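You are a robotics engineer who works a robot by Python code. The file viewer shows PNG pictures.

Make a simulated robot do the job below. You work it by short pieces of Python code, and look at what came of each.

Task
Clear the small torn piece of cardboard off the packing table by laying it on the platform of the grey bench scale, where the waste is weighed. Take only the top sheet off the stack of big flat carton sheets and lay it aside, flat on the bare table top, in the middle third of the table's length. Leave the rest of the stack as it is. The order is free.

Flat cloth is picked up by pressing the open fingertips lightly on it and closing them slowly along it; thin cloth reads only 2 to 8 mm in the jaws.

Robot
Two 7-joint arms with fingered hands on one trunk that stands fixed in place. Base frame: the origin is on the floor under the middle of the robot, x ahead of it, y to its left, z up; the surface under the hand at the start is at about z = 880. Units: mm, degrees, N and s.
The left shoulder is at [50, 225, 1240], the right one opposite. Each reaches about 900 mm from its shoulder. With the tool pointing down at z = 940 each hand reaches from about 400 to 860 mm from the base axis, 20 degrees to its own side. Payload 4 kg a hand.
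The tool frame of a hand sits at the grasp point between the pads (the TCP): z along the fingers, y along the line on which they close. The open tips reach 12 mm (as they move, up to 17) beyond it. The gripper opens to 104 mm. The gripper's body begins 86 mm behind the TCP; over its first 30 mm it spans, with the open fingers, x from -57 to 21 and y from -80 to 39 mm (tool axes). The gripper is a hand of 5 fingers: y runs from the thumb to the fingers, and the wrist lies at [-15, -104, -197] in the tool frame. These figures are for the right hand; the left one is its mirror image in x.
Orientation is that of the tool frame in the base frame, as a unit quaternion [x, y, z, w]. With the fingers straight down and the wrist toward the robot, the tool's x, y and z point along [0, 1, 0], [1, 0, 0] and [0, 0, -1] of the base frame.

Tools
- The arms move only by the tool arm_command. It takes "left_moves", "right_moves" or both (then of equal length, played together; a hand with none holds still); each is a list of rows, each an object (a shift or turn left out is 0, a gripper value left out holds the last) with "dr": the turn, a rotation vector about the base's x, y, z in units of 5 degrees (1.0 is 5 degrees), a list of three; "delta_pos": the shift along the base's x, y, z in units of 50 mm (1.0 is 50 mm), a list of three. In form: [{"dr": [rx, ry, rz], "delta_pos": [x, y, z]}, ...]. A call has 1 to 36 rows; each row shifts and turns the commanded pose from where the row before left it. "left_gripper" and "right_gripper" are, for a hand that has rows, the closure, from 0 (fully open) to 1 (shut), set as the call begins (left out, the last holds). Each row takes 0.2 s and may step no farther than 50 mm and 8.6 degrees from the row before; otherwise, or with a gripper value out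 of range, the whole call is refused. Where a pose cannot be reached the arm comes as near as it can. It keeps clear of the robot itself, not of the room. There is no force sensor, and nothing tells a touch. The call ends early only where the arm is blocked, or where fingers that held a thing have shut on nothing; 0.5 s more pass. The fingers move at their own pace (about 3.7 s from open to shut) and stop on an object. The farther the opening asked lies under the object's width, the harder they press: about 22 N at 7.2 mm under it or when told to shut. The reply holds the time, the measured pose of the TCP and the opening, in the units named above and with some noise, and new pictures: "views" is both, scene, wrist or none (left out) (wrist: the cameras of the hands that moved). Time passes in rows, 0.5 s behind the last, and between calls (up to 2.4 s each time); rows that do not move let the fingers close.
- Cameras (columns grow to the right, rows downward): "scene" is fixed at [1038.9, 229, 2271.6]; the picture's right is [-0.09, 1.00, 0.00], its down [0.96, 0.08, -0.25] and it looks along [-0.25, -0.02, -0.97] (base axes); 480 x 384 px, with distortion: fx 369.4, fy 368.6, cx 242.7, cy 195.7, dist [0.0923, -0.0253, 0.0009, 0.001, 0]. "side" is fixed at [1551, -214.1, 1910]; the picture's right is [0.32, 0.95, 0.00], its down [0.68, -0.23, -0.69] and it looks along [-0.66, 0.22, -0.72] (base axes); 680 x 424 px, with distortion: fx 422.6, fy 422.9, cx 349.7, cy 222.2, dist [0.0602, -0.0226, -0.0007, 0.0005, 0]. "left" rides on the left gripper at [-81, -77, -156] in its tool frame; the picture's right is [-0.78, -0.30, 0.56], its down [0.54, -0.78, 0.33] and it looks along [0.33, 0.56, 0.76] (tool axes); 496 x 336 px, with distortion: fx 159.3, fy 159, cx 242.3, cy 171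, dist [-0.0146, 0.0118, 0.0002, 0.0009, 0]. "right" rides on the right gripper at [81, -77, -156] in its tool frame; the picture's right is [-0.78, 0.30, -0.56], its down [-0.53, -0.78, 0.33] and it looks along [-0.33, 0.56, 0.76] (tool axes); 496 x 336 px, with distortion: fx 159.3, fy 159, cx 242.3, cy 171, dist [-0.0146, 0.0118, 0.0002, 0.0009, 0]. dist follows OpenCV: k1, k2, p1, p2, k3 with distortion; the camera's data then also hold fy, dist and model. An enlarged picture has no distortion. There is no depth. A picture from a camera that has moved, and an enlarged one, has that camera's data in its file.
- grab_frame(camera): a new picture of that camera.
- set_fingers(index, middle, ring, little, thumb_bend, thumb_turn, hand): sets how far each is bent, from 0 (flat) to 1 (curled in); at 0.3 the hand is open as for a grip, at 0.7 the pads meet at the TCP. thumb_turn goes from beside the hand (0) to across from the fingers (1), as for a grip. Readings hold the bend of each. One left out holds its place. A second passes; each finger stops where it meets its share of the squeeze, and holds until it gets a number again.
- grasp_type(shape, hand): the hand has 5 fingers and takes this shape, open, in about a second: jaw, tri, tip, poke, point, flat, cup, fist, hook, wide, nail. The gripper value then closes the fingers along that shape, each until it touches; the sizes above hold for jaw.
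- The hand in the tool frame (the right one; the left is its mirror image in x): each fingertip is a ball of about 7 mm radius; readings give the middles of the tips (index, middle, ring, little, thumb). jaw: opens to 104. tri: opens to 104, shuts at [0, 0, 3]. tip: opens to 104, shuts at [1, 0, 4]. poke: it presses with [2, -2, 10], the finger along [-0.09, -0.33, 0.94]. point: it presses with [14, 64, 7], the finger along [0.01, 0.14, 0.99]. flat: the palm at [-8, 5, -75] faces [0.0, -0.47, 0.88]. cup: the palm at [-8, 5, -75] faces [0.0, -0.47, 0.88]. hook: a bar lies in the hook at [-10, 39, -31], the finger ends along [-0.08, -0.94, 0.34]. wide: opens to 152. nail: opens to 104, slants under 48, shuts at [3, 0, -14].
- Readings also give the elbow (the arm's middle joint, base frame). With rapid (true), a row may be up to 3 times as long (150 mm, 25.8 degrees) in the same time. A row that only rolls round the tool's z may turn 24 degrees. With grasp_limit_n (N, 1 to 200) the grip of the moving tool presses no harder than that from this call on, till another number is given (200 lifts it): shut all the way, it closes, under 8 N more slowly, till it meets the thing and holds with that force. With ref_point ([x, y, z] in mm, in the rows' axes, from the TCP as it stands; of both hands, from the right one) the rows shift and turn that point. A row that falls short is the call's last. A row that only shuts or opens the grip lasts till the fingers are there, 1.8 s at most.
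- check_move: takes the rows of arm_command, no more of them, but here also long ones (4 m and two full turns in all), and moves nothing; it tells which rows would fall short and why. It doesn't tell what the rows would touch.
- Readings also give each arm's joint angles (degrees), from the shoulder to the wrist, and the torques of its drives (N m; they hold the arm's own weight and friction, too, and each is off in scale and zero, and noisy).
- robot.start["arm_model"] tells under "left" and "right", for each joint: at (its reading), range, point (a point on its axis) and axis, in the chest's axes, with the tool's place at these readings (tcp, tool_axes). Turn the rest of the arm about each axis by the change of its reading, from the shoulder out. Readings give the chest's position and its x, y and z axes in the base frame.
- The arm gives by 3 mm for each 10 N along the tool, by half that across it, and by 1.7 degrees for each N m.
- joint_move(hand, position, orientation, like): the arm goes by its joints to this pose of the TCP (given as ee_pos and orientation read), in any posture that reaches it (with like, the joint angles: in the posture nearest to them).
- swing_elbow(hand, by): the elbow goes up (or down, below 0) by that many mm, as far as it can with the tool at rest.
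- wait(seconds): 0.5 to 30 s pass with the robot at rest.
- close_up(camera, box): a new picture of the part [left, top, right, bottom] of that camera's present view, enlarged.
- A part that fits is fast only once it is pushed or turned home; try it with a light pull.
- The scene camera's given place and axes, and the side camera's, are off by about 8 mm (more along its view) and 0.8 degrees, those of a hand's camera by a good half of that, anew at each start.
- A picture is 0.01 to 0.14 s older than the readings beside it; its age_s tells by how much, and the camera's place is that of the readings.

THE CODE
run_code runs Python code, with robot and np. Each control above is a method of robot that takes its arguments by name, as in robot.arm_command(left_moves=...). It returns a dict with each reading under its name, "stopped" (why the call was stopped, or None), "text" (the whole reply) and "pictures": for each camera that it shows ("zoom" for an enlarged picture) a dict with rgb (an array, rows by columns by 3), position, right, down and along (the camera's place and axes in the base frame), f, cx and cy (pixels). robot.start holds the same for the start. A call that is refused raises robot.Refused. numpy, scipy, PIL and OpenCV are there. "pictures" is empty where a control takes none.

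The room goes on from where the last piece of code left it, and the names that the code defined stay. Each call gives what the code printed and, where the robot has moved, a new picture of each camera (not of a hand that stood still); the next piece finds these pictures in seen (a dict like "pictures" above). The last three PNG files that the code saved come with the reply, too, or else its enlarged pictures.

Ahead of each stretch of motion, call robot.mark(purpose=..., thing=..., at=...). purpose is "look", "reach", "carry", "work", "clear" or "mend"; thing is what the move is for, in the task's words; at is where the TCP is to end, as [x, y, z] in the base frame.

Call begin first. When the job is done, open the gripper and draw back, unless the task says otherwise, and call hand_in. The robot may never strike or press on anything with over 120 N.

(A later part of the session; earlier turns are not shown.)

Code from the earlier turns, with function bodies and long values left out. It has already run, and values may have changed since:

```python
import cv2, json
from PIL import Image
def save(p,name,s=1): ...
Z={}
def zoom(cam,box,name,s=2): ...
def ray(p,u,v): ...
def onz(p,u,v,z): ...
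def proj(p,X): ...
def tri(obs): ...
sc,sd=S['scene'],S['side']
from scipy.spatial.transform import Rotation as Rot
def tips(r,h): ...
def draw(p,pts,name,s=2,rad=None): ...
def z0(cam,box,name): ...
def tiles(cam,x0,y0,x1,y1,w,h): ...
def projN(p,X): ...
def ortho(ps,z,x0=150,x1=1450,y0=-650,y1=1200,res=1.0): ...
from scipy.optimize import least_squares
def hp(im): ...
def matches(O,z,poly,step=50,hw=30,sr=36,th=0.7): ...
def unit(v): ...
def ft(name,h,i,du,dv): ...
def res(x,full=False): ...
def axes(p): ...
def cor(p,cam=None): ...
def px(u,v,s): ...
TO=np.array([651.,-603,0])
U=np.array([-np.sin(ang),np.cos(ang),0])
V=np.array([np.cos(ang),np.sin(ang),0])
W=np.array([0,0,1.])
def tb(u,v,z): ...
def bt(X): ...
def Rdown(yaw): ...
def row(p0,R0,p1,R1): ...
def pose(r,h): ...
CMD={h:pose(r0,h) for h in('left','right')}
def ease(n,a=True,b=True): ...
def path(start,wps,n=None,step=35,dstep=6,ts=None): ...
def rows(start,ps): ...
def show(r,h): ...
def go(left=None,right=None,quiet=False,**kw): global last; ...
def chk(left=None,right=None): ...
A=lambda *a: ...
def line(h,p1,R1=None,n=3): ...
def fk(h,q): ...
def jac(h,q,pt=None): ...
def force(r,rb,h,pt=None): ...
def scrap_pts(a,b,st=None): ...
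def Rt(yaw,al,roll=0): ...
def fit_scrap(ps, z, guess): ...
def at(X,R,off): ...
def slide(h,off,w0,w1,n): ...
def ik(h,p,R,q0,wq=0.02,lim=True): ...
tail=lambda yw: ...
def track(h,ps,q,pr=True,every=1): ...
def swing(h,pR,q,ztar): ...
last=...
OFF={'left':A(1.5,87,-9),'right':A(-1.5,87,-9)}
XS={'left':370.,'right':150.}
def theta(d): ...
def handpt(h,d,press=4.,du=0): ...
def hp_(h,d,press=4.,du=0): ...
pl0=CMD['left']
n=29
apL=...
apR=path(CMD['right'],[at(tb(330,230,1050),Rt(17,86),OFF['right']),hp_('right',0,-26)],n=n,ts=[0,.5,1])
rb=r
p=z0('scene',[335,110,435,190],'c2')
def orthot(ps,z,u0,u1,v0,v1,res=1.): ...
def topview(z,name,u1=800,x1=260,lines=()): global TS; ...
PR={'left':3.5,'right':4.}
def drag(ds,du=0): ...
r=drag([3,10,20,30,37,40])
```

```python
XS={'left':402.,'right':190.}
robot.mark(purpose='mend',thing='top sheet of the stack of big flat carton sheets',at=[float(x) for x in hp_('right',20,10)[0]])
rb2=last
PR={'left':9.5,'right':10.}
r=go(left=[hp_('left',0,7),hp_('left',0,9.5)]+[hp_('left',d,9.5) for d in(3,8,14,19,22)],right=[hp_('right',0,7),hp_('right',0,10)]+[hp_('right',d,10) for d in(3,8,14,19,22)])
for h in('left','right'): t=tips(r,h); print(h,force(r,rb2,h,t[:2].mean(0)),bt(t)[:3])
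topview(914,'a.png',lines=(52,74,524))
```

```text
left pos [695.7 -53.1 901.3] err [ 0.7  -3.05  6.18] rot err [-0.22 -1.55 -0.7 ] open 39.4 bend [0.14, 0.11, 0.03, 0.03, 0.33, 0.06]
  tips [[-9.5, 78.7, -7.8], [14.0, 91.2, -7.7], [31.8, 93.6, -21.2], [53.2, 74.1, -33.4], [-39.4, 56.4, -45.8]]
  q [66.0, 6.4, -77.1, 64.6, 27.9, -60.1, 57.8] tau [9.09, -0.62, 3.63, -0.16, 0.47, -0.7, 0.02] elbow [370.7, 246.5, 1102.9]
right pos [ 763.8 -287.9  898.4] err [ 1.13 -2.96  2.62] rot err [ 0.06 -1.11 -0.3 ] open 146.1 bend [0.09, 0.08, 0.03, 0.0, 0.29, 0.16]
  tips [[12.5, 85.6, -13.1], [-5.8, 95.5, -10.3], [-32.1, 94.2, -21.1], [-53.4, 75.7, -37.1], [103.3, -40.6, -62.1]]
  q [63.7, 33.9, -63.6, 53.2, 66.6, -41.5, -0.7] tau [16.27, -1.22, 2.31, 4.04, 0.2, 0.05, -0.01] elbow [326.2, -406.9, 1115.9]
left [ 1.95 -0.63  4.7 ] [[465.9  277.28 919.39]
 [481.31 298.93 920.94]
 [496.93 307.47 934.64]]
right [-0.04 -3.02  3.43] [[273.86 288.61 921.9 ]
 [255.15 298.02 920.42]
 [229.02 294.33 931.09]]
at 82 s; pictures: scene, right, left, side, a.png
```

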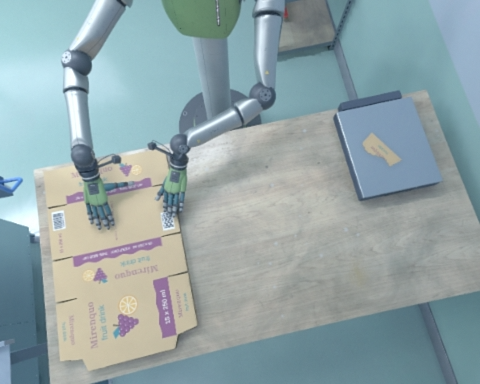

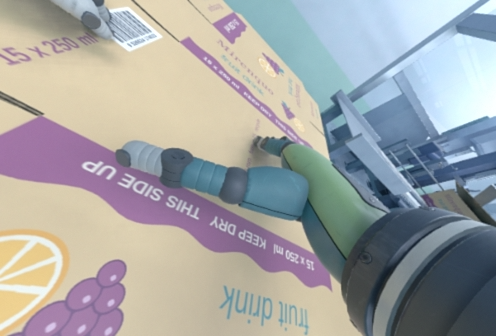

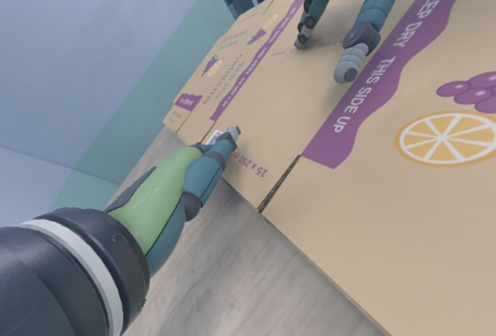

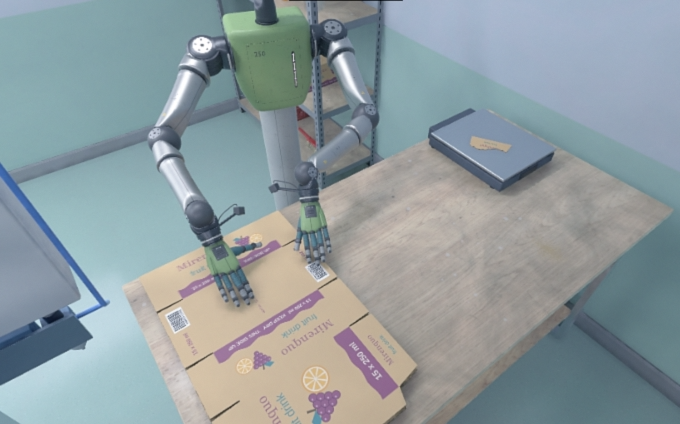

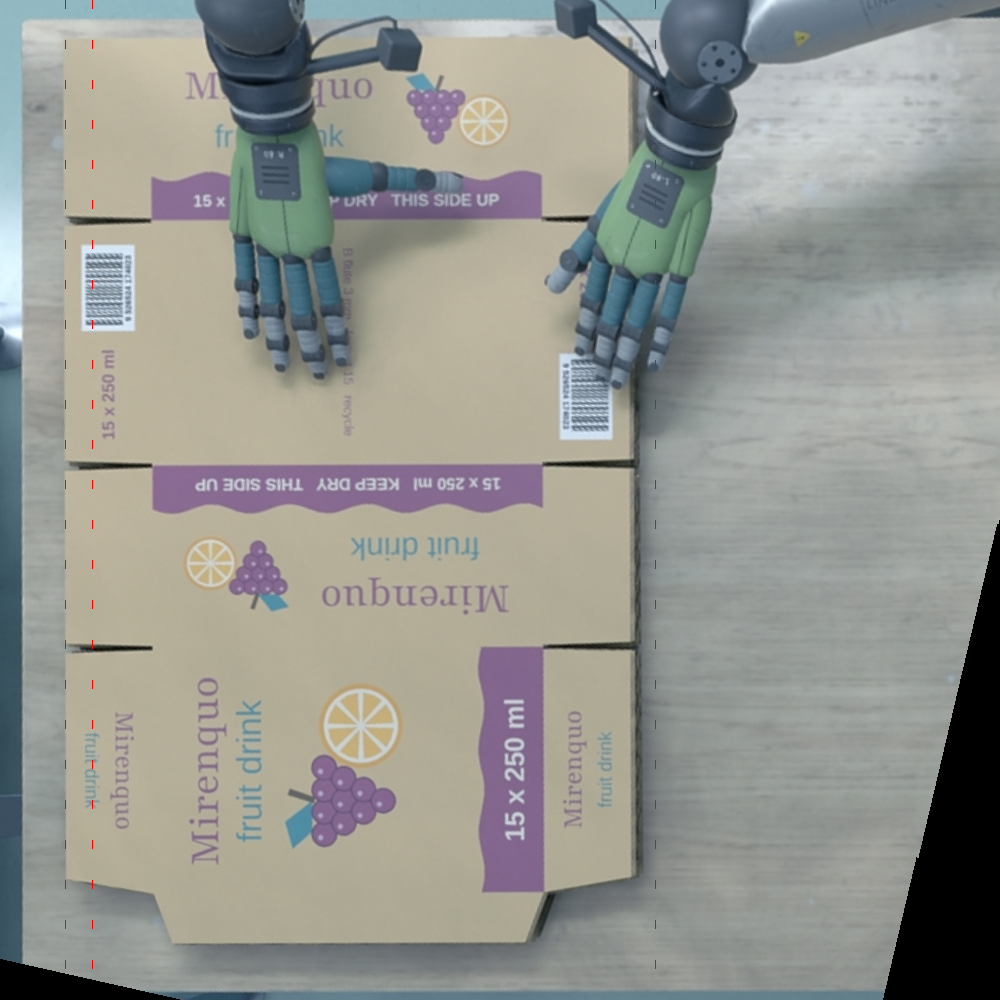

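```python
p=z0('side',[340,345,460,424],'s_stack1b')
A1=np.array(Z['s_stack1']['rgb']).astype(np.uint8)[60:380,300:460]; B1=np.array(p['rgb']).astype(np.uint8)[60:380,300:460]
Image.fromarray(np.hstack([A1,B1,np.clip(128+2*(B1.astype(int)-A1),0,255).astype(np.uint8)])).resize((1440,960),Image.LANCZOS).save('a.png')
pr_=cor(robot.grab_frame(camera='right')['pictures']['right'],'right')
c=proj(pr_,tips(last,'left')[:2].mean(0)); p=z0('right',[c[0]-45,max(0,c[1]-35),c[0]+45,c[1]+25],'r2'); save(p,'b.png',2)
c=proj(pr_,tips(last,'right')[:2].mean(0)); p=z0('right',[c[0]-30,max(0,c[1]-20),c[0]+30,c[1]+20],'r3'); save(p,'c.png',2)
def wrench(r,rb,h):
    t=tips(r,h)[:2].mean(0); J=jac(h,r[h+'_joint angles'],t); d=np.array(r[h+'_joint torques'])-np.array(rb[h+'_joint torques']); print(h,J.round(2).tolist(),d, force(r,rb,h,t))
for h in('left','right'): wrench(last,rb,h)
```

```text
left [[0.32, 0.0, 0.73], [0.26, 0.8, -0.12], [0.15, 0.0, 0.34], [-0.24, -0.43, 0.21], [-0.13, -0.09, -0.15], [0.04, -0.23, 0.12], [0.01, 0.03, 0.01]] [-4.53  2.57 -1.13 -2.62  1.07 -1.08 -0.07] [-0.75 -1.3   7.  ]
right [[0.32, 0.0, 0.8], [-0.03, -0.86, 0.02], [0.16, -0.06, 0.42], [-0.06, 0.51, 0.22], [-0.04, 0.14, 0.02], [0.15, 0.04, 0.22], [0.03, -0.04, 0.01]] [-4.19 -3.83 -1.65  0.13  0.   -1.15 -0.22] [-1.18 -2.95  6.03]
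at 82 s; pictures: a.png, b.png, c.png
```

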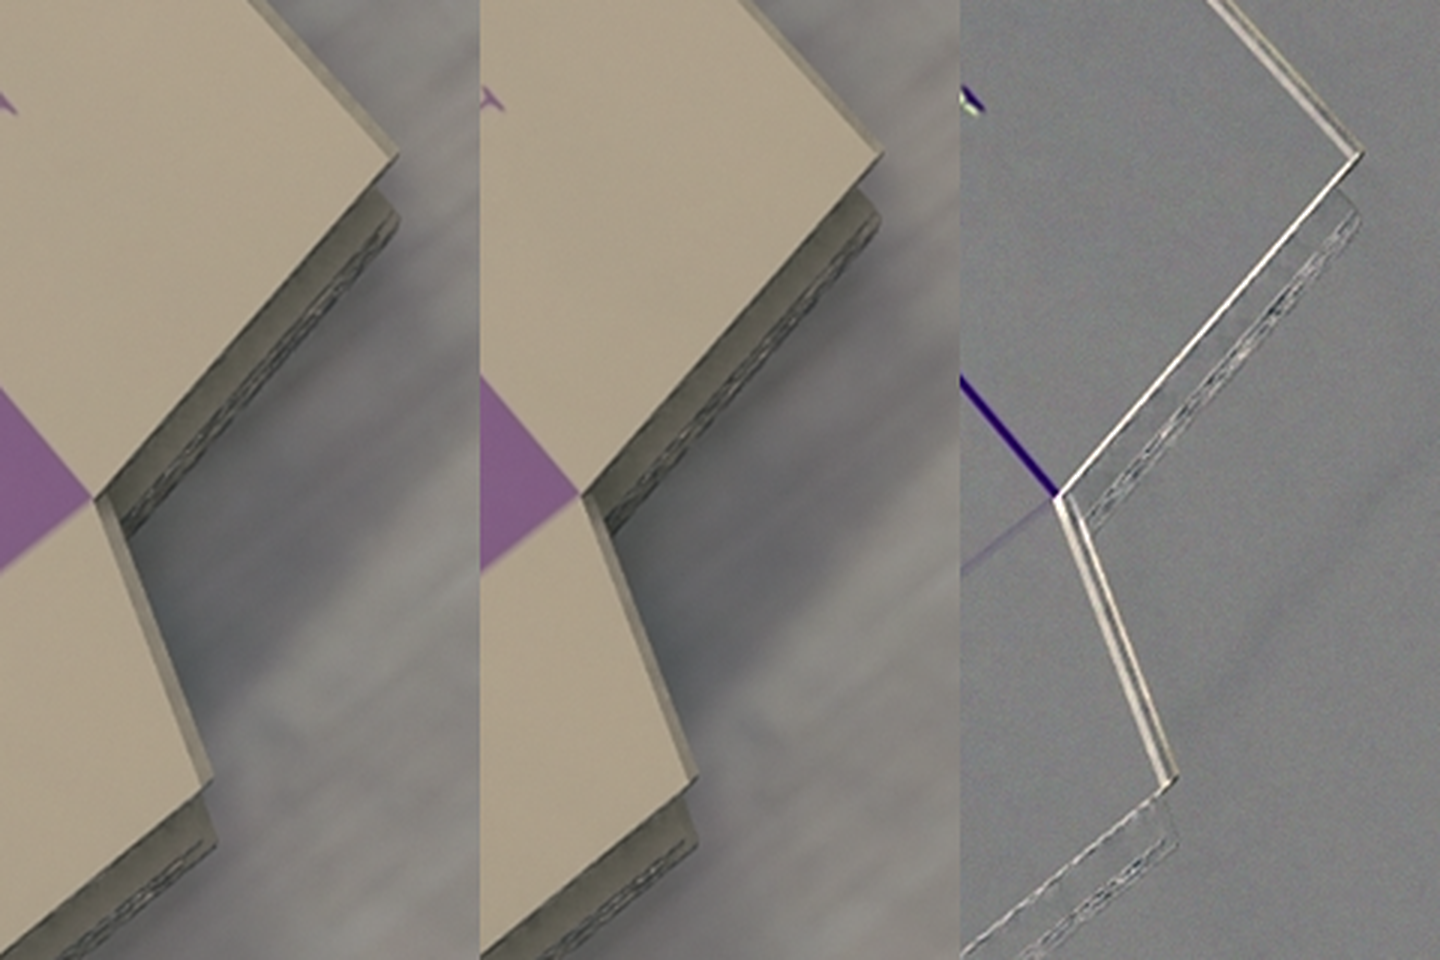

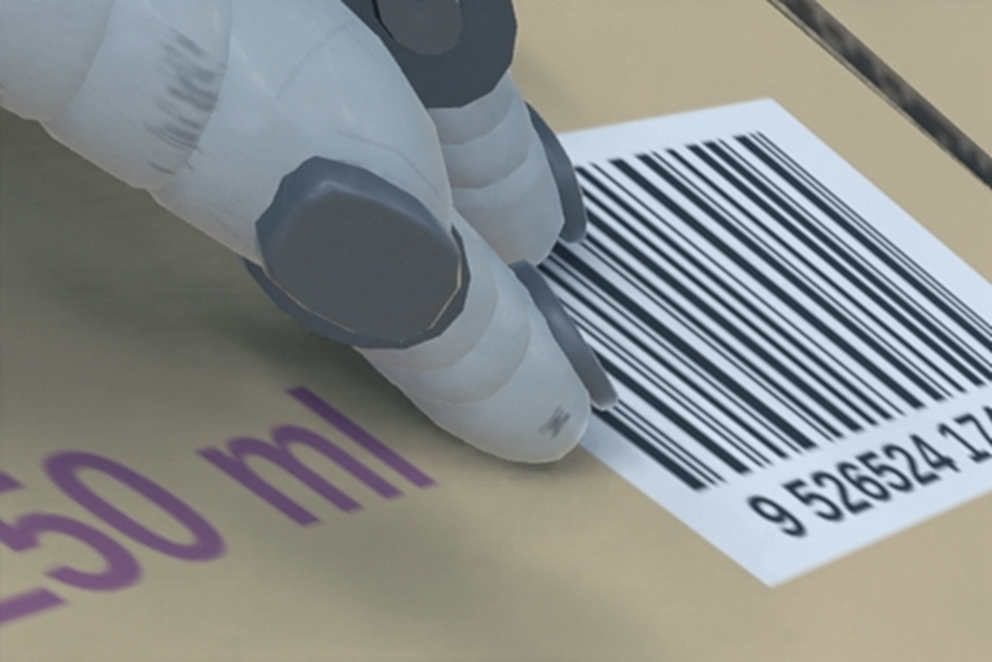

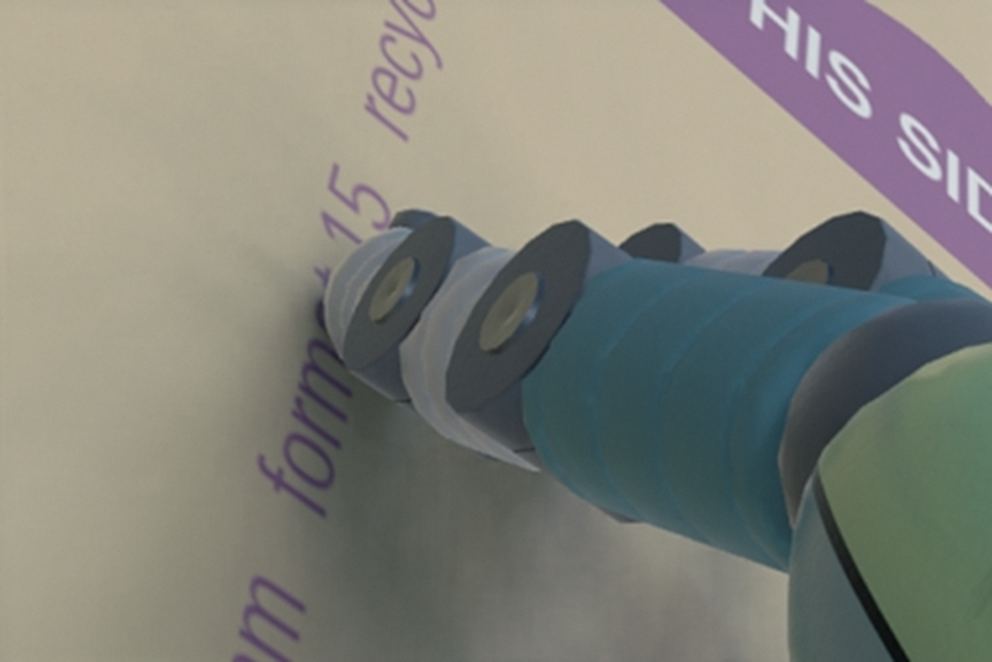

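```python
IX=A(9.2,80.3,-8.7)
for v,yw,al in((250,-15,84),(265,-15,84),(275,-15,82),(265,-25,82),(285,-15,80)):
    Rr=Rt(yw,al); tg=at(tb(40,v,921),Rr,IX)
    ps=path(CMD['right'],[(CMD['right'][0]+A(0,0,25),CMD['right'][1]),at(tb(55,v,945),Rr,IX),tg])
    q=track('right',ps,last['right_joint angles'],pr=False)
    print(v,yw,al,chk(right=ps).split('\n')[0],q.round(0))
Rr=Rt(-15,83)
for d,yw in((0,-15),(250,-15),(450,-15),(450,5),(523,5)):
    p_,R_=at(tb(47+d,262,921),Rt(yw,83),IX); q,e,el=ik('right',p_,R_,q); print(d,q.round(0),round(e,1),el.round(0),'cam',bt(p_+R_@A(81,-77,-156)).round(0),'thumb',bt(p_+R_@A(103,-41,-62)).round(0))
p_,R_=CMD['left']; print('left cam',bt(p_+R_@A(-81,-77,-156)))
p=z0('side',[130,290,243,360],'s2'); draw(cor(p),[tb(52.5,v,916) for v in range(180,380,20)],'b.png',1.5)
```

```text
250 -15 84 every row is in reach [ 74.  23. -58.   7.  65. -36.  -4.]
265 -15 84 right hand would fall short: row 9, 10, 11 (row 9: joint 4 at its end (1 is at the shoulder); short by 4.0 mm and 1.0 degrees; no clear posture reaches the last pose from here) [ 74.  22. -60.   7.  66. -33.  -2.]
275 -15 82 right hand would fall short: row 9, 10, 11 (row 9: the arm is stretched; short by 11.0 mm and 2.0 degrees; no clear posture reaches the last pose from here) [ 74.  21. -61.   7.  66. -30.  -1.]
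265 -25 82 right hand would fall short: row 11, 12 (row 11: the arm is stretched; short by 3.0 mm and 0.0 degrees; no clear posture reaches the last pose from here) [ 74.  19. -61.   7.  50. -33.  21.]
285 -15 80 right hand would fall short: row 8, 9, 10, 11 (row 8: the arm is stretched; short by 4.0 mm and 0.0 degrees; no clear posture reaches the last pose from here) [ 73.  21. -61.   7.  65. -27.   1.]
0 [ 74.  22. -61.   7.  67. -34.  -2.] 3.1 [ 372. -338. 1160.] cam [ 202.  155. 1048.] thumb [195. 207. 959.]
250 [ 59.  30. -62.  72.  25. -65.  58.] 0.0 [ 322. -385. 1087.] cam [ 452.  155. 1048.] thumb [445. 207. 959.]
450 [ 58.  13. -67.  78.  15. -82.  73.] 0.0 [ 347. -286. 1063.] cam [ 652.  155. 1048.] thumb [645. 207. 959.]
450 [ 58.  23. -68.  84.  25. -66.  55.] 0.0 [ 333. -346. 1072.] cam [ 606.  109. 1048.] thumb [617. 160. 959.]
523 [ 58.  16. -70.  83.  21. -71.  60.] 0.0 [ 344. -301. 1064.] cam [ 679.  109. 1048.] thumb [690. 160. 959.]
left cam [ 480.14   94.06 1042.21]
at 82 s; pictures: scene, side, b.png
```

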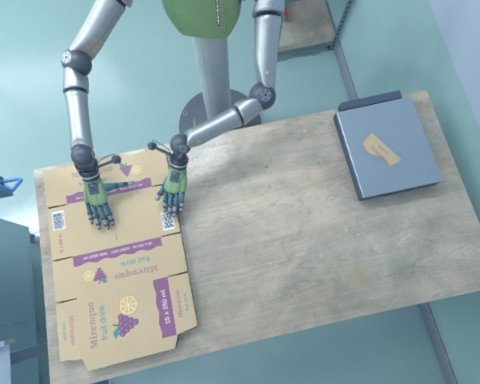

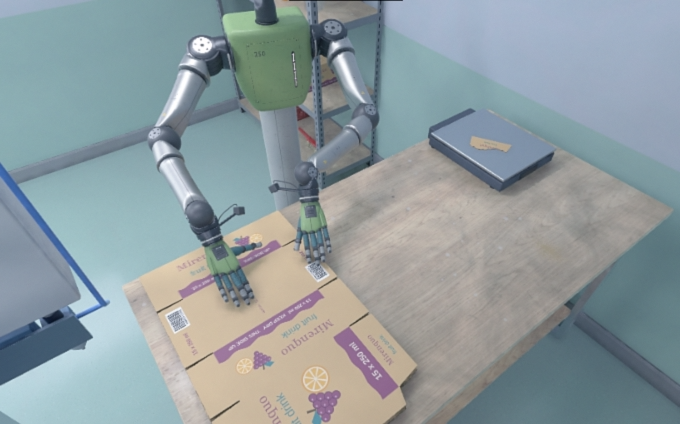

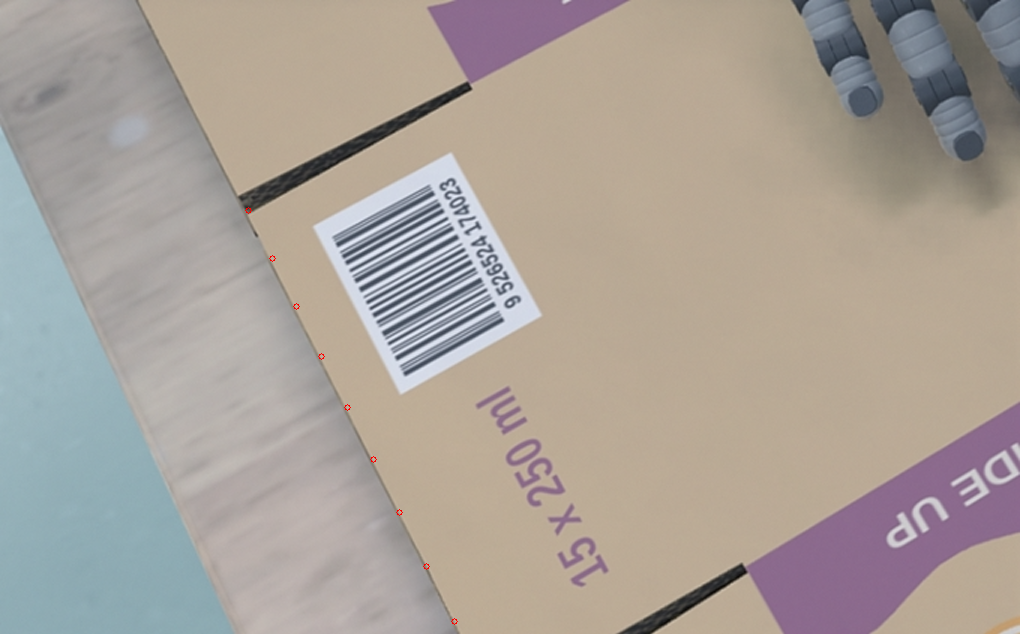

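```python
Rr=Rt(-15,86); VP=234.
XS['left']=422.
robot.mark(purpose='mend',thing='top sheet of the stack of big flat carton sheets',at=[float(x) for x in at(tb(41,VP,921),Rr,IX)[0]])
ps=path(CMD['right'],[(CMD['right'][0]+A(0,0,26),CMD['right'][1]),at(tb(70,VP+5,946),Rt(-13,86),IX),at(tb(41,VP,926),Rr,IX)],n=12,ts=[0,.17,.84,1])
pl2=[hp_('left',1,7),hp_('left',0,5)]+[hp_('left',0,3.5)]*10
c=chk(right=ps+[at(tb(41,VP,916),Rr,IX)]); print(c)
if c.startswith('every'):
    r=go(left=pl2,right=ps)
    r=robot.set_fingers(middle=0.0,ring=0.0,hand='right'); last=r; rb=r; show(r,'right')
    t=tips(r,'right'); print(bt(t))
    pr_=cor(robot.grab_frame(camera='right')['pictures']['right'],'right'); pl_=cor(robot.grab_frame(camera='left')['pictures']['left'],'left')
    edge=[tb(52.3,v,915.8) for v in range(180,380,10)]
    c=proj(pr_,t[0]); p=z0('right',[c[0]-35,c[1]-25,c[0]+45,c[1]+28],'r2'); draw(cor(p),edge+[t[0]],'a.png',2.5)
    c=proj(pl_,t[0]); print(c); p=z0('left',[c[0]-30,max(0,c[1]-20),c[0]+30,max(0,c[1]-20)+40],'l2'); draw(cor(p),edge+[t[0]],'b.png',2.5)
    c=proj(cor(sd,'side'),t[0]); p=z0('side',[c[0]-40,c[1]-25,c[0]+40,c[1]+25],'s2'); draw(cor(p),edge+[t[0]],'c.png',1.5)
```

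```text
every row is in reach
right fingertips at the last pose, as now bent (base frame): [[866.0, -490.0, 920.0], [871.0, -511.0, 918.0], [863.0, -536.0, 929.0], [839.0, -551.0, 943.0], [766.0, -370.0, 959.0]]
left pos [697.4 -53.3 904.5] err [ 1.78 -1.35  3.38] rot err [-0.02 -0.75 -0.28] open 40.9 bend [0.16, 0.11, 0.03, 0.03, 0.33, 0.06]
  tips [[-6.0, 77.6, -7.2], [11.5, 89.2, -5.9], [31.8, 93.6, -21.2], [53.2, 74.1, -33.4], [-39.4, 56.4, -45.8]]
  q [66.4, 6.0, -76.8, 64.1, 28.8, -61.0, 57.2] tau [11.13, -1.64, 4.82, 1.1, -0.06, -0.12, 0.05] elbow [370.9, 243.1, 1101.6]
right pos [ 781.6 -480.   911.1] err [-0.03 -0.14 -0.62] rot err [ 0.07  0.23 -0.2 ] open 146.1 bend [0.08, 0.1, 0.03, 0.03, 0.29, 0.16]
  tips [[14.9, 86.0, -12.8], [-10.9, 92.4, -7.0], [-32.1, 94.2, -21.1], [-51.4, 74.0, -35.4], [103.3, -40.6, -62.1]]
  q [71.2, 30.8, -60.2, 23.3, 60.6, -42.4, 7.5] tau [21.89, 1.48, 2.19, 3.53, -0.03, 1.22, 0.04] elbow [346.6, -388.9, 1151.4]
right pos [ 780.7 -481.   910.7] err [-0.93 -1.14 -1.02] rot err [-0.02  0.16 -0.21] open 146.1 bend [0.08, 0.0, 0.0, 0.03, 0.29, 0.16]
  tips [[14.9, 86.0, -12.8], [-11.4, 106.1, -19.1], [-31.3, 97.8, -22.9], [-51.4, 74.0, -35.4], [103.3, -40.6, -62.1]]
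  q [71.3, 30.8, -60.3, 23.4, 60.6, -42.4, 7.6] tau [21.21, 2.22, 1.81, 3.19, -0.01, 1.14, 0.06] elbow [346.6, -388.9, 1151.4]
[[ 41.74 240.33 929.23]
 [  8.99 242.33 936.89]
 [ -2.97 224.28 940.15]
 [ -6.29 192.71 951.04]
 [186.77 180.41 969.83]]
[ 508.31 -214.61]
Traceback (most recent call last):
  File "code59", line 15, in <module>
    c=proj(pl_,t[0]); print(c); p=z0('left',[c[0]-30,max(0,c[1]-20),c[0]+30,max(0,c[1]-20)+40],'l2'); draw(cor(p),edge+[t[0]],'b.png',2.5)
                                  ~~^^^^^^^^^^^^^^^^^^^^^^^^^^^^^^^^^^^^^^^^^^^^^^^^^^^^^^^^^^^^^^^^
  File "code6", line 16, in z0
    p=robot.close_up(camera=cam,box=[int(b) for b in box])['pictures']['zoom']; Z[name]=p; p['cam']=cam; return p
      ~~~~~~~~~~~~~~^^^^^^^^^^^^^^^^^^^^^^^^^^^^^^^^^^^^^^
Refused: 538 is not a number from 0 to 496
at 86 s; pictures: scene, right, side, a.png
```

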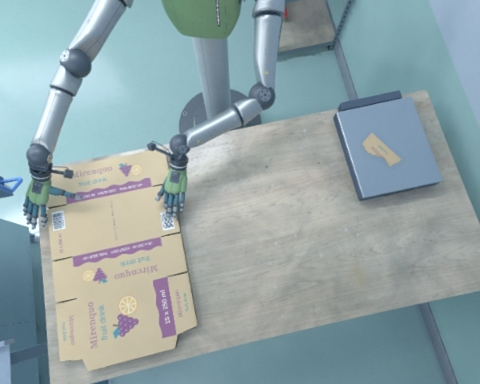

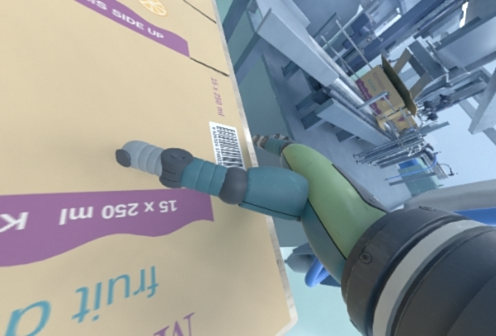

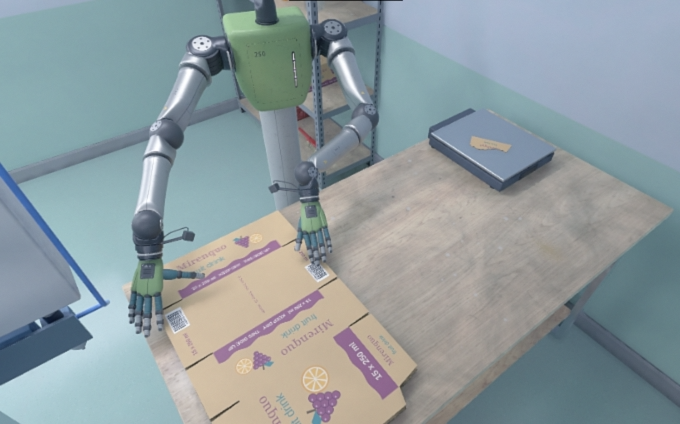

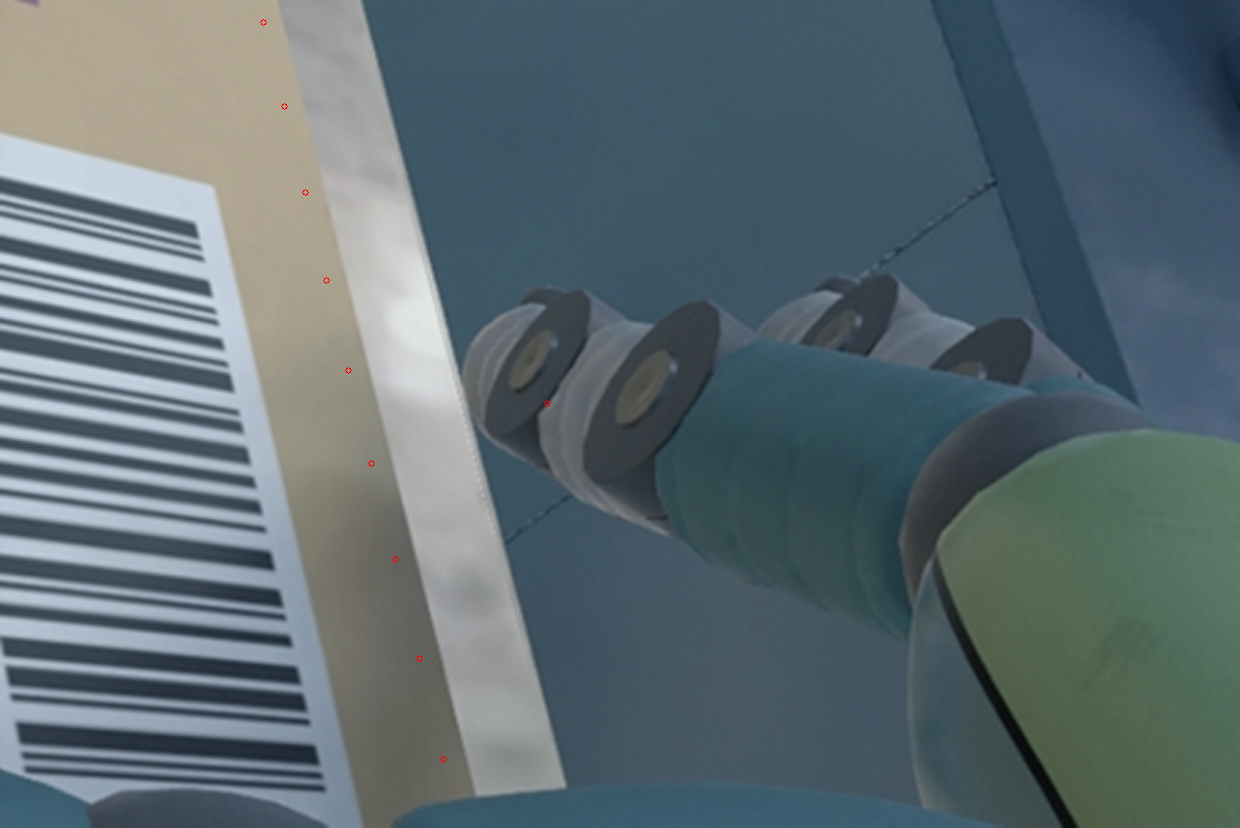

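```python
def refine_hand(cam,ps,ref,z,u0,u1,v0,v1,hw=24,sr=12,res_=0.5,th=0.75):
    Ia=orthot(ref,z,u0,u1,v0,v1,res_); Ib=orthot([cor(p) for p in ps],z,u0,u1,v0,v1,res_); Ha,Hb=hp(Ia),hp(Ib); M=[]
    for r_ in range(hw+sr,Ia.shape[0]-hw-sr-1,20):
        for c_ in range(hw+sr,Ia.shape[1]-hw-sr-1,20):
            t=Ha[r_-hw:r_+hw+1,c_-hw:c_+hw+1]
            gy,gx=np.gradient(t); w=np.linalg.eigvalsh(np.cov(np.stack([gx.ravel(),gy.ravel()])))
            if w[0]<0.8 or (Ia[r_-hw:r_+hw,c_-hw:c_+hw].sum(2)==0).any(): continue
            m=cv2.matchTemplate(Hb[r_-hw-sr:r_+hw+sr+1,c_-hw-sr:c_+hw+sr+1],t,cv2.TM_CCOEFF_NORMED); _,mx,_,(j,i)=cv2.minMaxLoc(m)
            if mx>th and 0<i<2*sr and 0<j<2*sr:
                di=.5*(m[i-1,j]-m[i+1,j])/(m[i-1,j]-2*m[i,j]+m[i+1,j]); dj=.5*(m[i,j-1]-m[i,j+1])/(m[i,j-1]-2*m[i,j]+m[i,j+1])
                M.append((tb(u0+c_*res_,v0+r_*res_,z),tb(u0+(c_+j+dj-sr)*res_,v0+(r_+i+di-sr)*res_,z)))
    M=np.array(M); C=cor(ps[0])['position']; D=unit(M[:,1]-C)
    def f(x):
        d=D@Rot.from_rotvec(np.radians(x[3:])).as_matrix().T; c=C+x[:3]; e=(c+d*((z-c[2])/d[:,2])[:,None]-M[:,0])[:,:2]/0.3
        return np.r_[e.ravel(),x/A(4,4,4,1,1,1)]
    s=least_squares(f,np.zeros(6),loss='soft_l1'); print(len(M),s.x,np.median(np.abs(s.fun))*.3)
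    def fix(p):
        q=cor(p); R=Rot.from_rotvec(np.radians(s.x[3:])).as_matrix(); q['position']=q['position']+s.x[:3]
        for k in('right','down','along'): q[k]=R@q[k]
        return q
    return fix
ref=[cor(p) for p in tiles('side',130,235,300,375,114,71)]
fix=refine_hand('right',tiles('right',60,20,290,310,120,80),ref,915.8,35,260,70,420)
c=proj(pr_,t[0]); p=z0('right',[c[0]-20,c[1]-14,c[0]+20,c[1]+13],'r2'); draw(fix(p),[t[0]],'a.png',2,6.3); print(proj(fix(p),t[0])*2)
c=proj(cor(sd,'side'),t[0]); p=z0('side',[c[0]-24,c[1]-15,c[0]+24,c[1]+15],'s2'); draw(cor(p),[t[0]],'b.png',1.5,6.3); print(proj(cor(p),t[0])*1.5)
c=proj(cor(sc,'scene'),t[0]); p=z0('scene',[c[0]-15,c[1]-12,c[0]+15,c[1]+12],'c2'); draw(cor(p),[t[0]],'c.png',2,6.3); print(proj(cor(p),t[0])*2)
```

```text
105 [-3.08  0.96 -1.01 -0.22 -0.09  0.01] 0.05143061058166155
[512.62 325.21]
[523.03 322.95]
[497.5  414.06]
at 86 s; pictures: a.png, b.png, c.png
```

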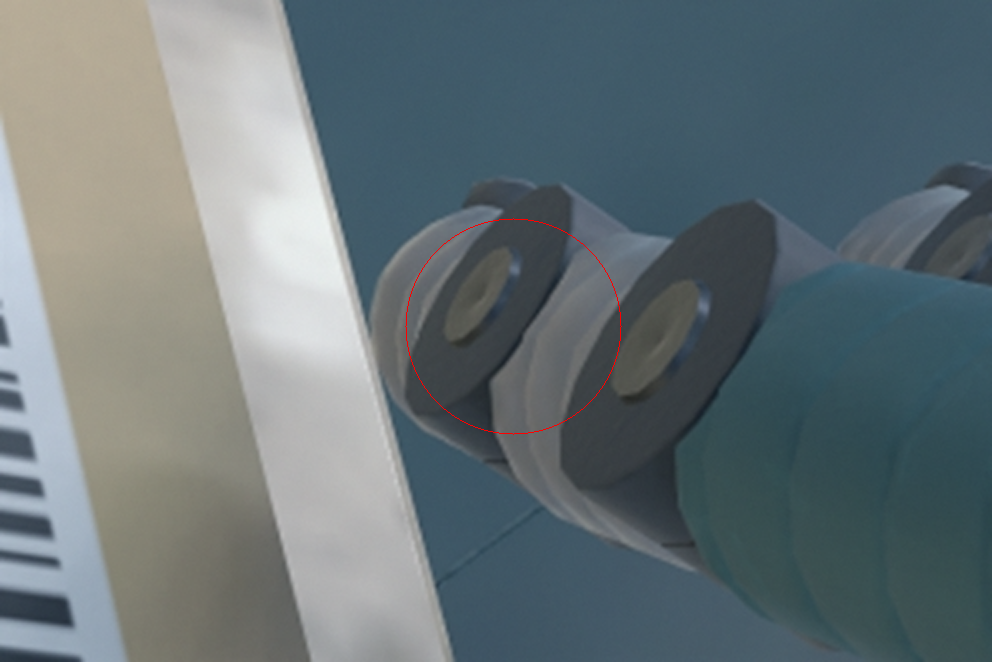

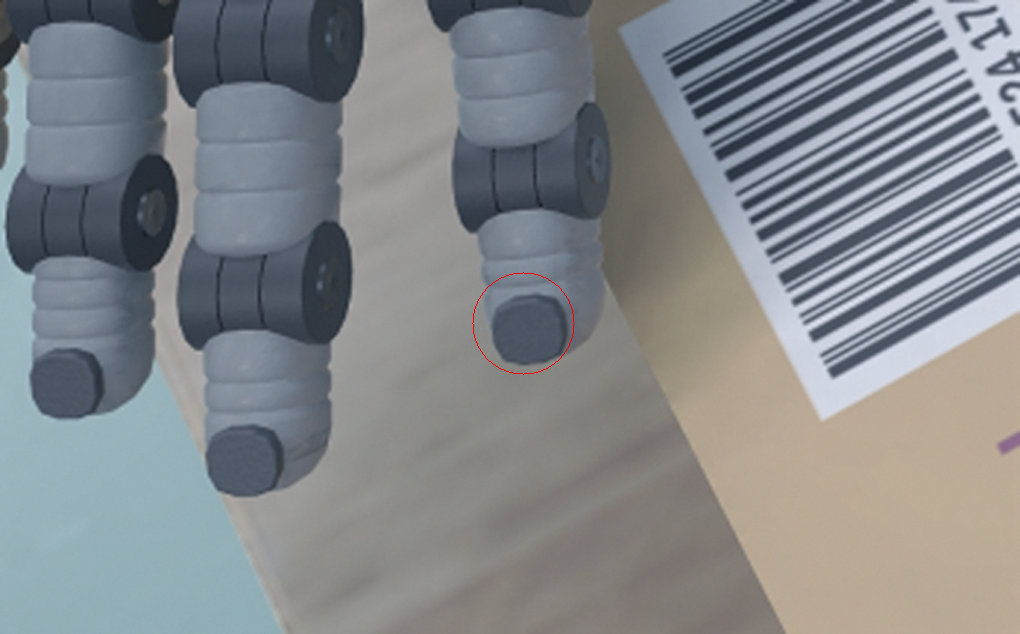

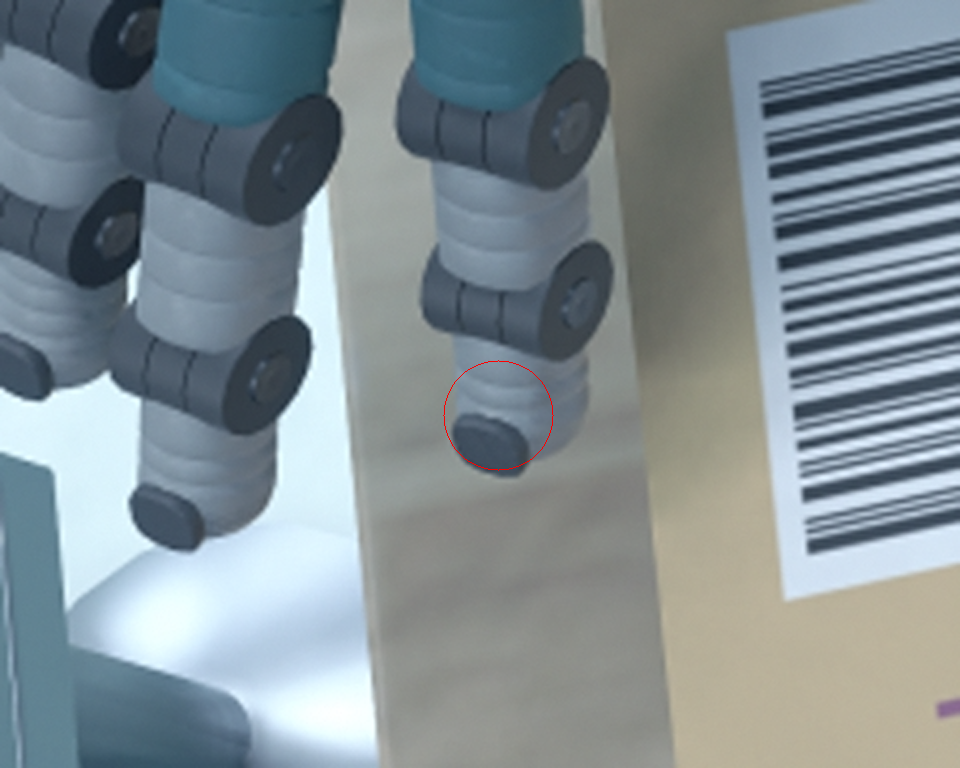

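```python
def t3(a,b,c):
    X,e=tri([(fix(Z['r2']),*px(*a,2)),(cor(Z['s2']),*px(*b,1.5)),(cor(Z['c2']),*px(*c,2))]); X2,e2=tri([(fix(Z['r2']),*px(*a,2)),(cor(Z['s2']),*px(*b,1.5))]); print(bt(X),e,bt(X2),e2); return X2
ball=t3((496,330),(543,300),(522,397)); t3((478,295),(596,160),(580,301))
for b_,c_ in(((823,421),(786,601)),((619,28),(726,32))):
    X,e=tri([(cor(Z['s2']),*px(*b_,1.5)),(cor(Z['c2']),*px(*c_,2))]); print(bt(X),e)
print('edge',bt(onz(cor(Z['s2']),*px(690,440,1.5),915.8)),bt(onz(fix(Z['r2']),*px(228,330,2),915.8)))
```

```text
[ 44.72 238.98 930.24] [0.2, 0.3, 0.1] [ 44.71 239.02 930.22] [0.3, 0.3]
[ 57.3  232.39 940.95] [0.1, 0.1, 0.1] [ 57.35 232.41 940.91] [0.0, 0.0]
[ 65.67 265.42 916.44] [0.0, 0.0]
[ 65.38 196.89 916.52] [0.1, 0.1]
edge [ 51.74 257.81 915.8 ] [ 51.13 246.38 915.8 ]
at 86 s; pictures: none, as the robot has not moved
```

```python
IX=Rr.T@(ball-CMD['right'][0]); print(IX); bb=bt(ball); VP=bb[1]
def rp(u,z,v=None): return at(tb(u,VP if v is None else v,z),Rr,IX)
r=go(right=[rp(42.5,927),rp(41.5,923),rp(41.5,920.8)]); rb=r; print(bt(tips(r,'right'))[0])
OLD={k:Z[k] for k in('r2','s2','c2')}
def ballpics(X):
    global fix
    fix=refine_hand('right',tiles('right',60,20,290,310,120,80),ref,915.8,35,260,70,420)
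    pr_=robot.grab_frame(camera='right')['pictures']['right']; pr_['cam']='right'
    c=proj(fix(pr_),X); p=z0('right',[c[0]-20,c[1]-14,c[0]+20,c[1]+13],'r2'); draw(fix(p),[X],'a.png',2,7.4); print(proj(fix(p),X)*2)
    c=proj(cor(sd,'side'),X); p=z0('side',[c[0]-24,c[1]-15,c[0]+24,c[1]+15],'s2'); draw(cor(p),[X],'b.png',1.5,7.4); print(proj(cor(p),X)*1.5)
    c=proj(cor(sc,'scene'),X); p=z0('scene',[c[0]-15,c[1]-12,c[0]+15,c[1]+12],'c2'); draw(cor(p),[X],'c.png',2,7.4); print(proj(cor(p),X)*2)
ballpics(tb(41.5,VP,920.8))
```

```text
[ 15.05  82.78 -12.76]
right pos [ 782.6 -484.3  901.6] err [-0.02 -1.39 -0.7 ] rot err [ 0.07  0.23 -0.2 ] open 146.1 bend [0.08, 0.0, 0.0, 0.03, 0.29, 0.16]
  tips [[14.9, 86.0, -12.8], [-11.4, 106.1, -19.1], [-31.3, 97.8, -22.9], [-51.4, 74.0, -35.4], [103.3, -40.6, -62.1]]
  q [71.7, 28.5, -59.1, 18.0, 62.1, -40.5, 3.5] tau [22.15, 1.63, 1.32, 3.97, -0.12, 1.07, 0.16] elbow [354.6, -379.5, 1150.4]
[ 37.98 241.12 920.01]
103 [-2.11  0.71 -1.62 -0.19 -0.12 -0.02] 0.05863280577693786
[509.07 346.18]
[518.16 330.37]
[500.36 384.48]
at 87 s; pictures: scene, right, side, a.png, b.png, c.png
```

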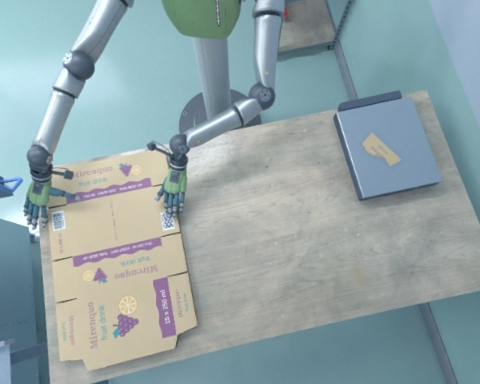

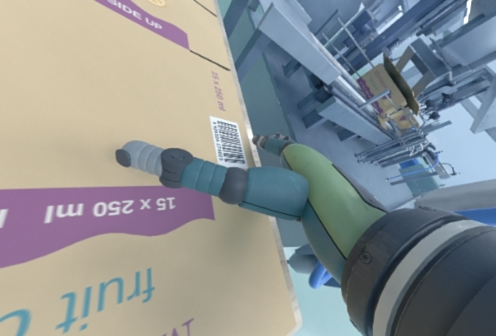

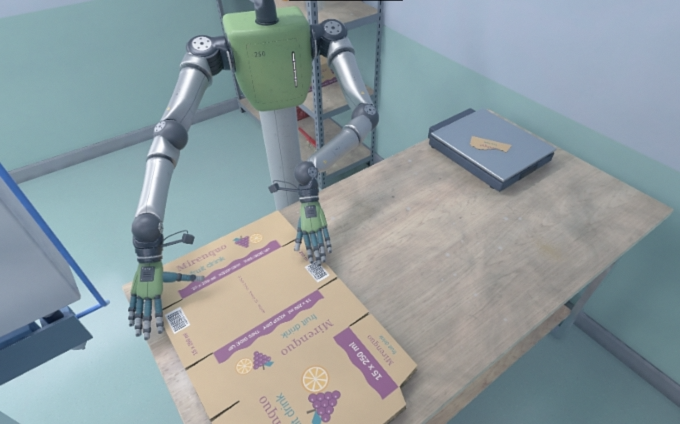

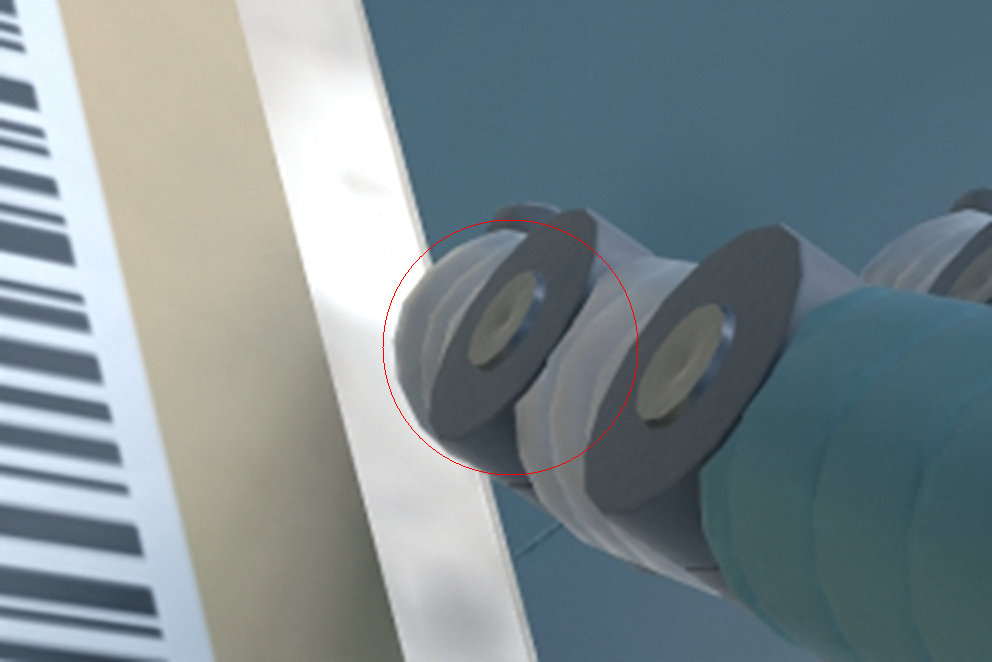

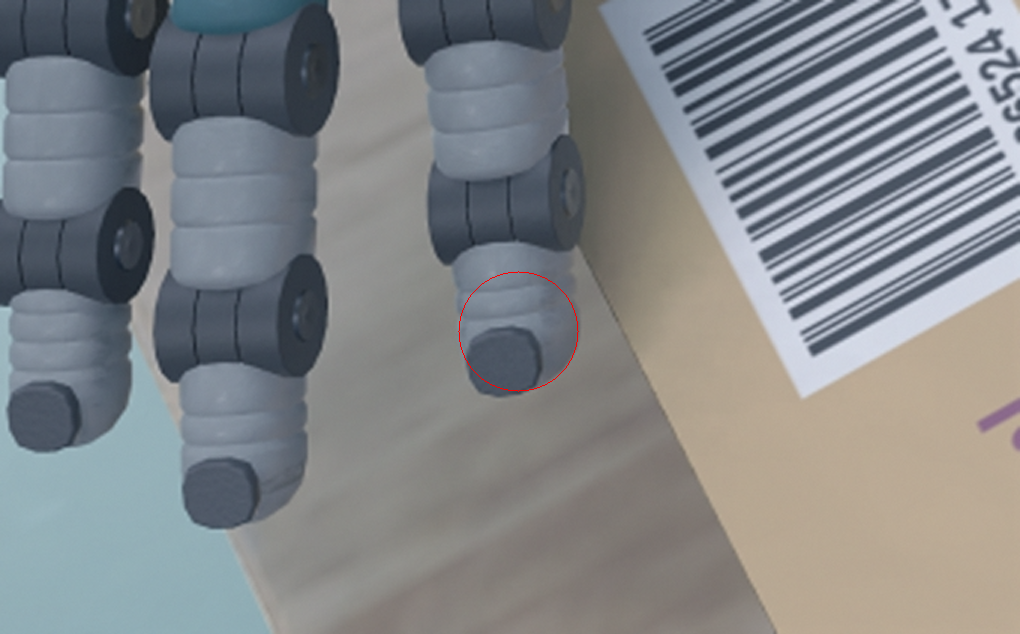

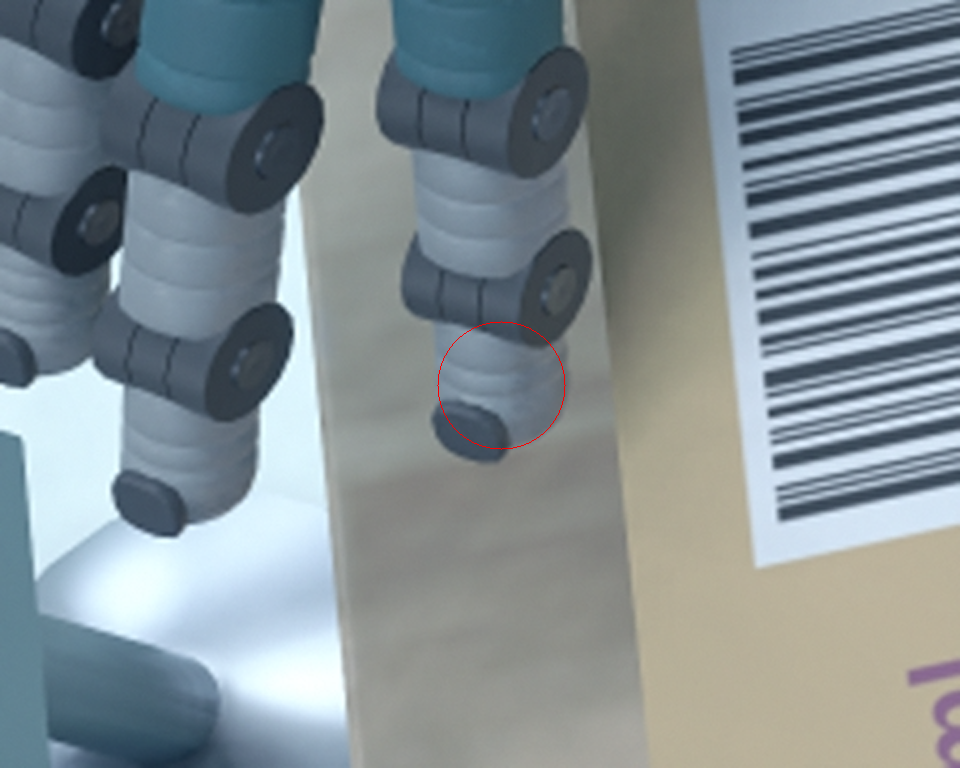

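```python
robot.mark(purpose='carry',thing='top sheet of the stack of big flat carton sheets',at=[float(x) for x in rp(500,918)[0]])
seq=[(46,920.4),(51,920.1),(56,919.6),(63,918.6),(70,917.8),(74,917.5)]
r=go(left=[hp_('left',u-46,2.5) for u,z in seq],right=[rp(u,z) for u,z in seq])
for h in('left','right'): print(h,bt(tips(r,h))[:2])
topview(914,'a.png',lines=(55,80,530))
c=proj(cor(sd,'side'),tb(74,VP,916)); p=z0('side',[c[0]-57,c[1]-35,c[0]+57,c[1]+35],'s2'); draw(cor(p),[tb(55,v,913) for v in range(150,380,20)],'b.png',1.5)
```

```text
left pos [687.7 -26.7 903.3] err [ 0.76 -1.37  1.18] rot err [-0.16 -0.41 -0.29] open 39.5 bend [0.15, 0.1, 0.03, 0.03, 0.33, 0.06]
  tips [[-8.2, 78.7, -7.7], [12.1, 92.1, -7.7], [31.9, 95.1, -21.7], [53.2, 74.1, -33.4], [-39.4, 56.4, -45.8]]
  q [66.2, 11.0, -77.5, 69.9, 29.9, -61.7, 58.0] tau [12.51, -1.14, 5.7, 0.91, -0.36, -0.05, 0.04] elbow [369.9, 270.9, 1103.2]
right pos [ 773.4 -453.3  900.6] err [ 0.84 -1.29  1.6 ] rot err [ 0.01 -0.26 -0.29] open 146.9 bend [0.07, 0.0, 0.0, 0.03, 0.29, 0.16]
  tips [[15.6, 87.9, -14.1], [-11.4, 106.1, -19.1], [-31.3, 97.8, -22.9], [-51.4, 74.0, -35.4], [103.3, -40.6, -62.1]]
  q [68.6, 35.0, -66.3, 36.3, 57.2, -42.9, 21.0] tau [18.48, 1.98, 3.01, 2.99, 0.07, 0.61, -0.11] elbow [327.0, -410.2, 1139.8]
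left [[494.97 279.06 919.78]
 [507.26 300.   921.24]]
right [[ 69.85 243.67 921.19]
 [ 37.51 243.68 927.48]]
at 89 s; pictures: scene, right, left, side, a.png, b.png
```

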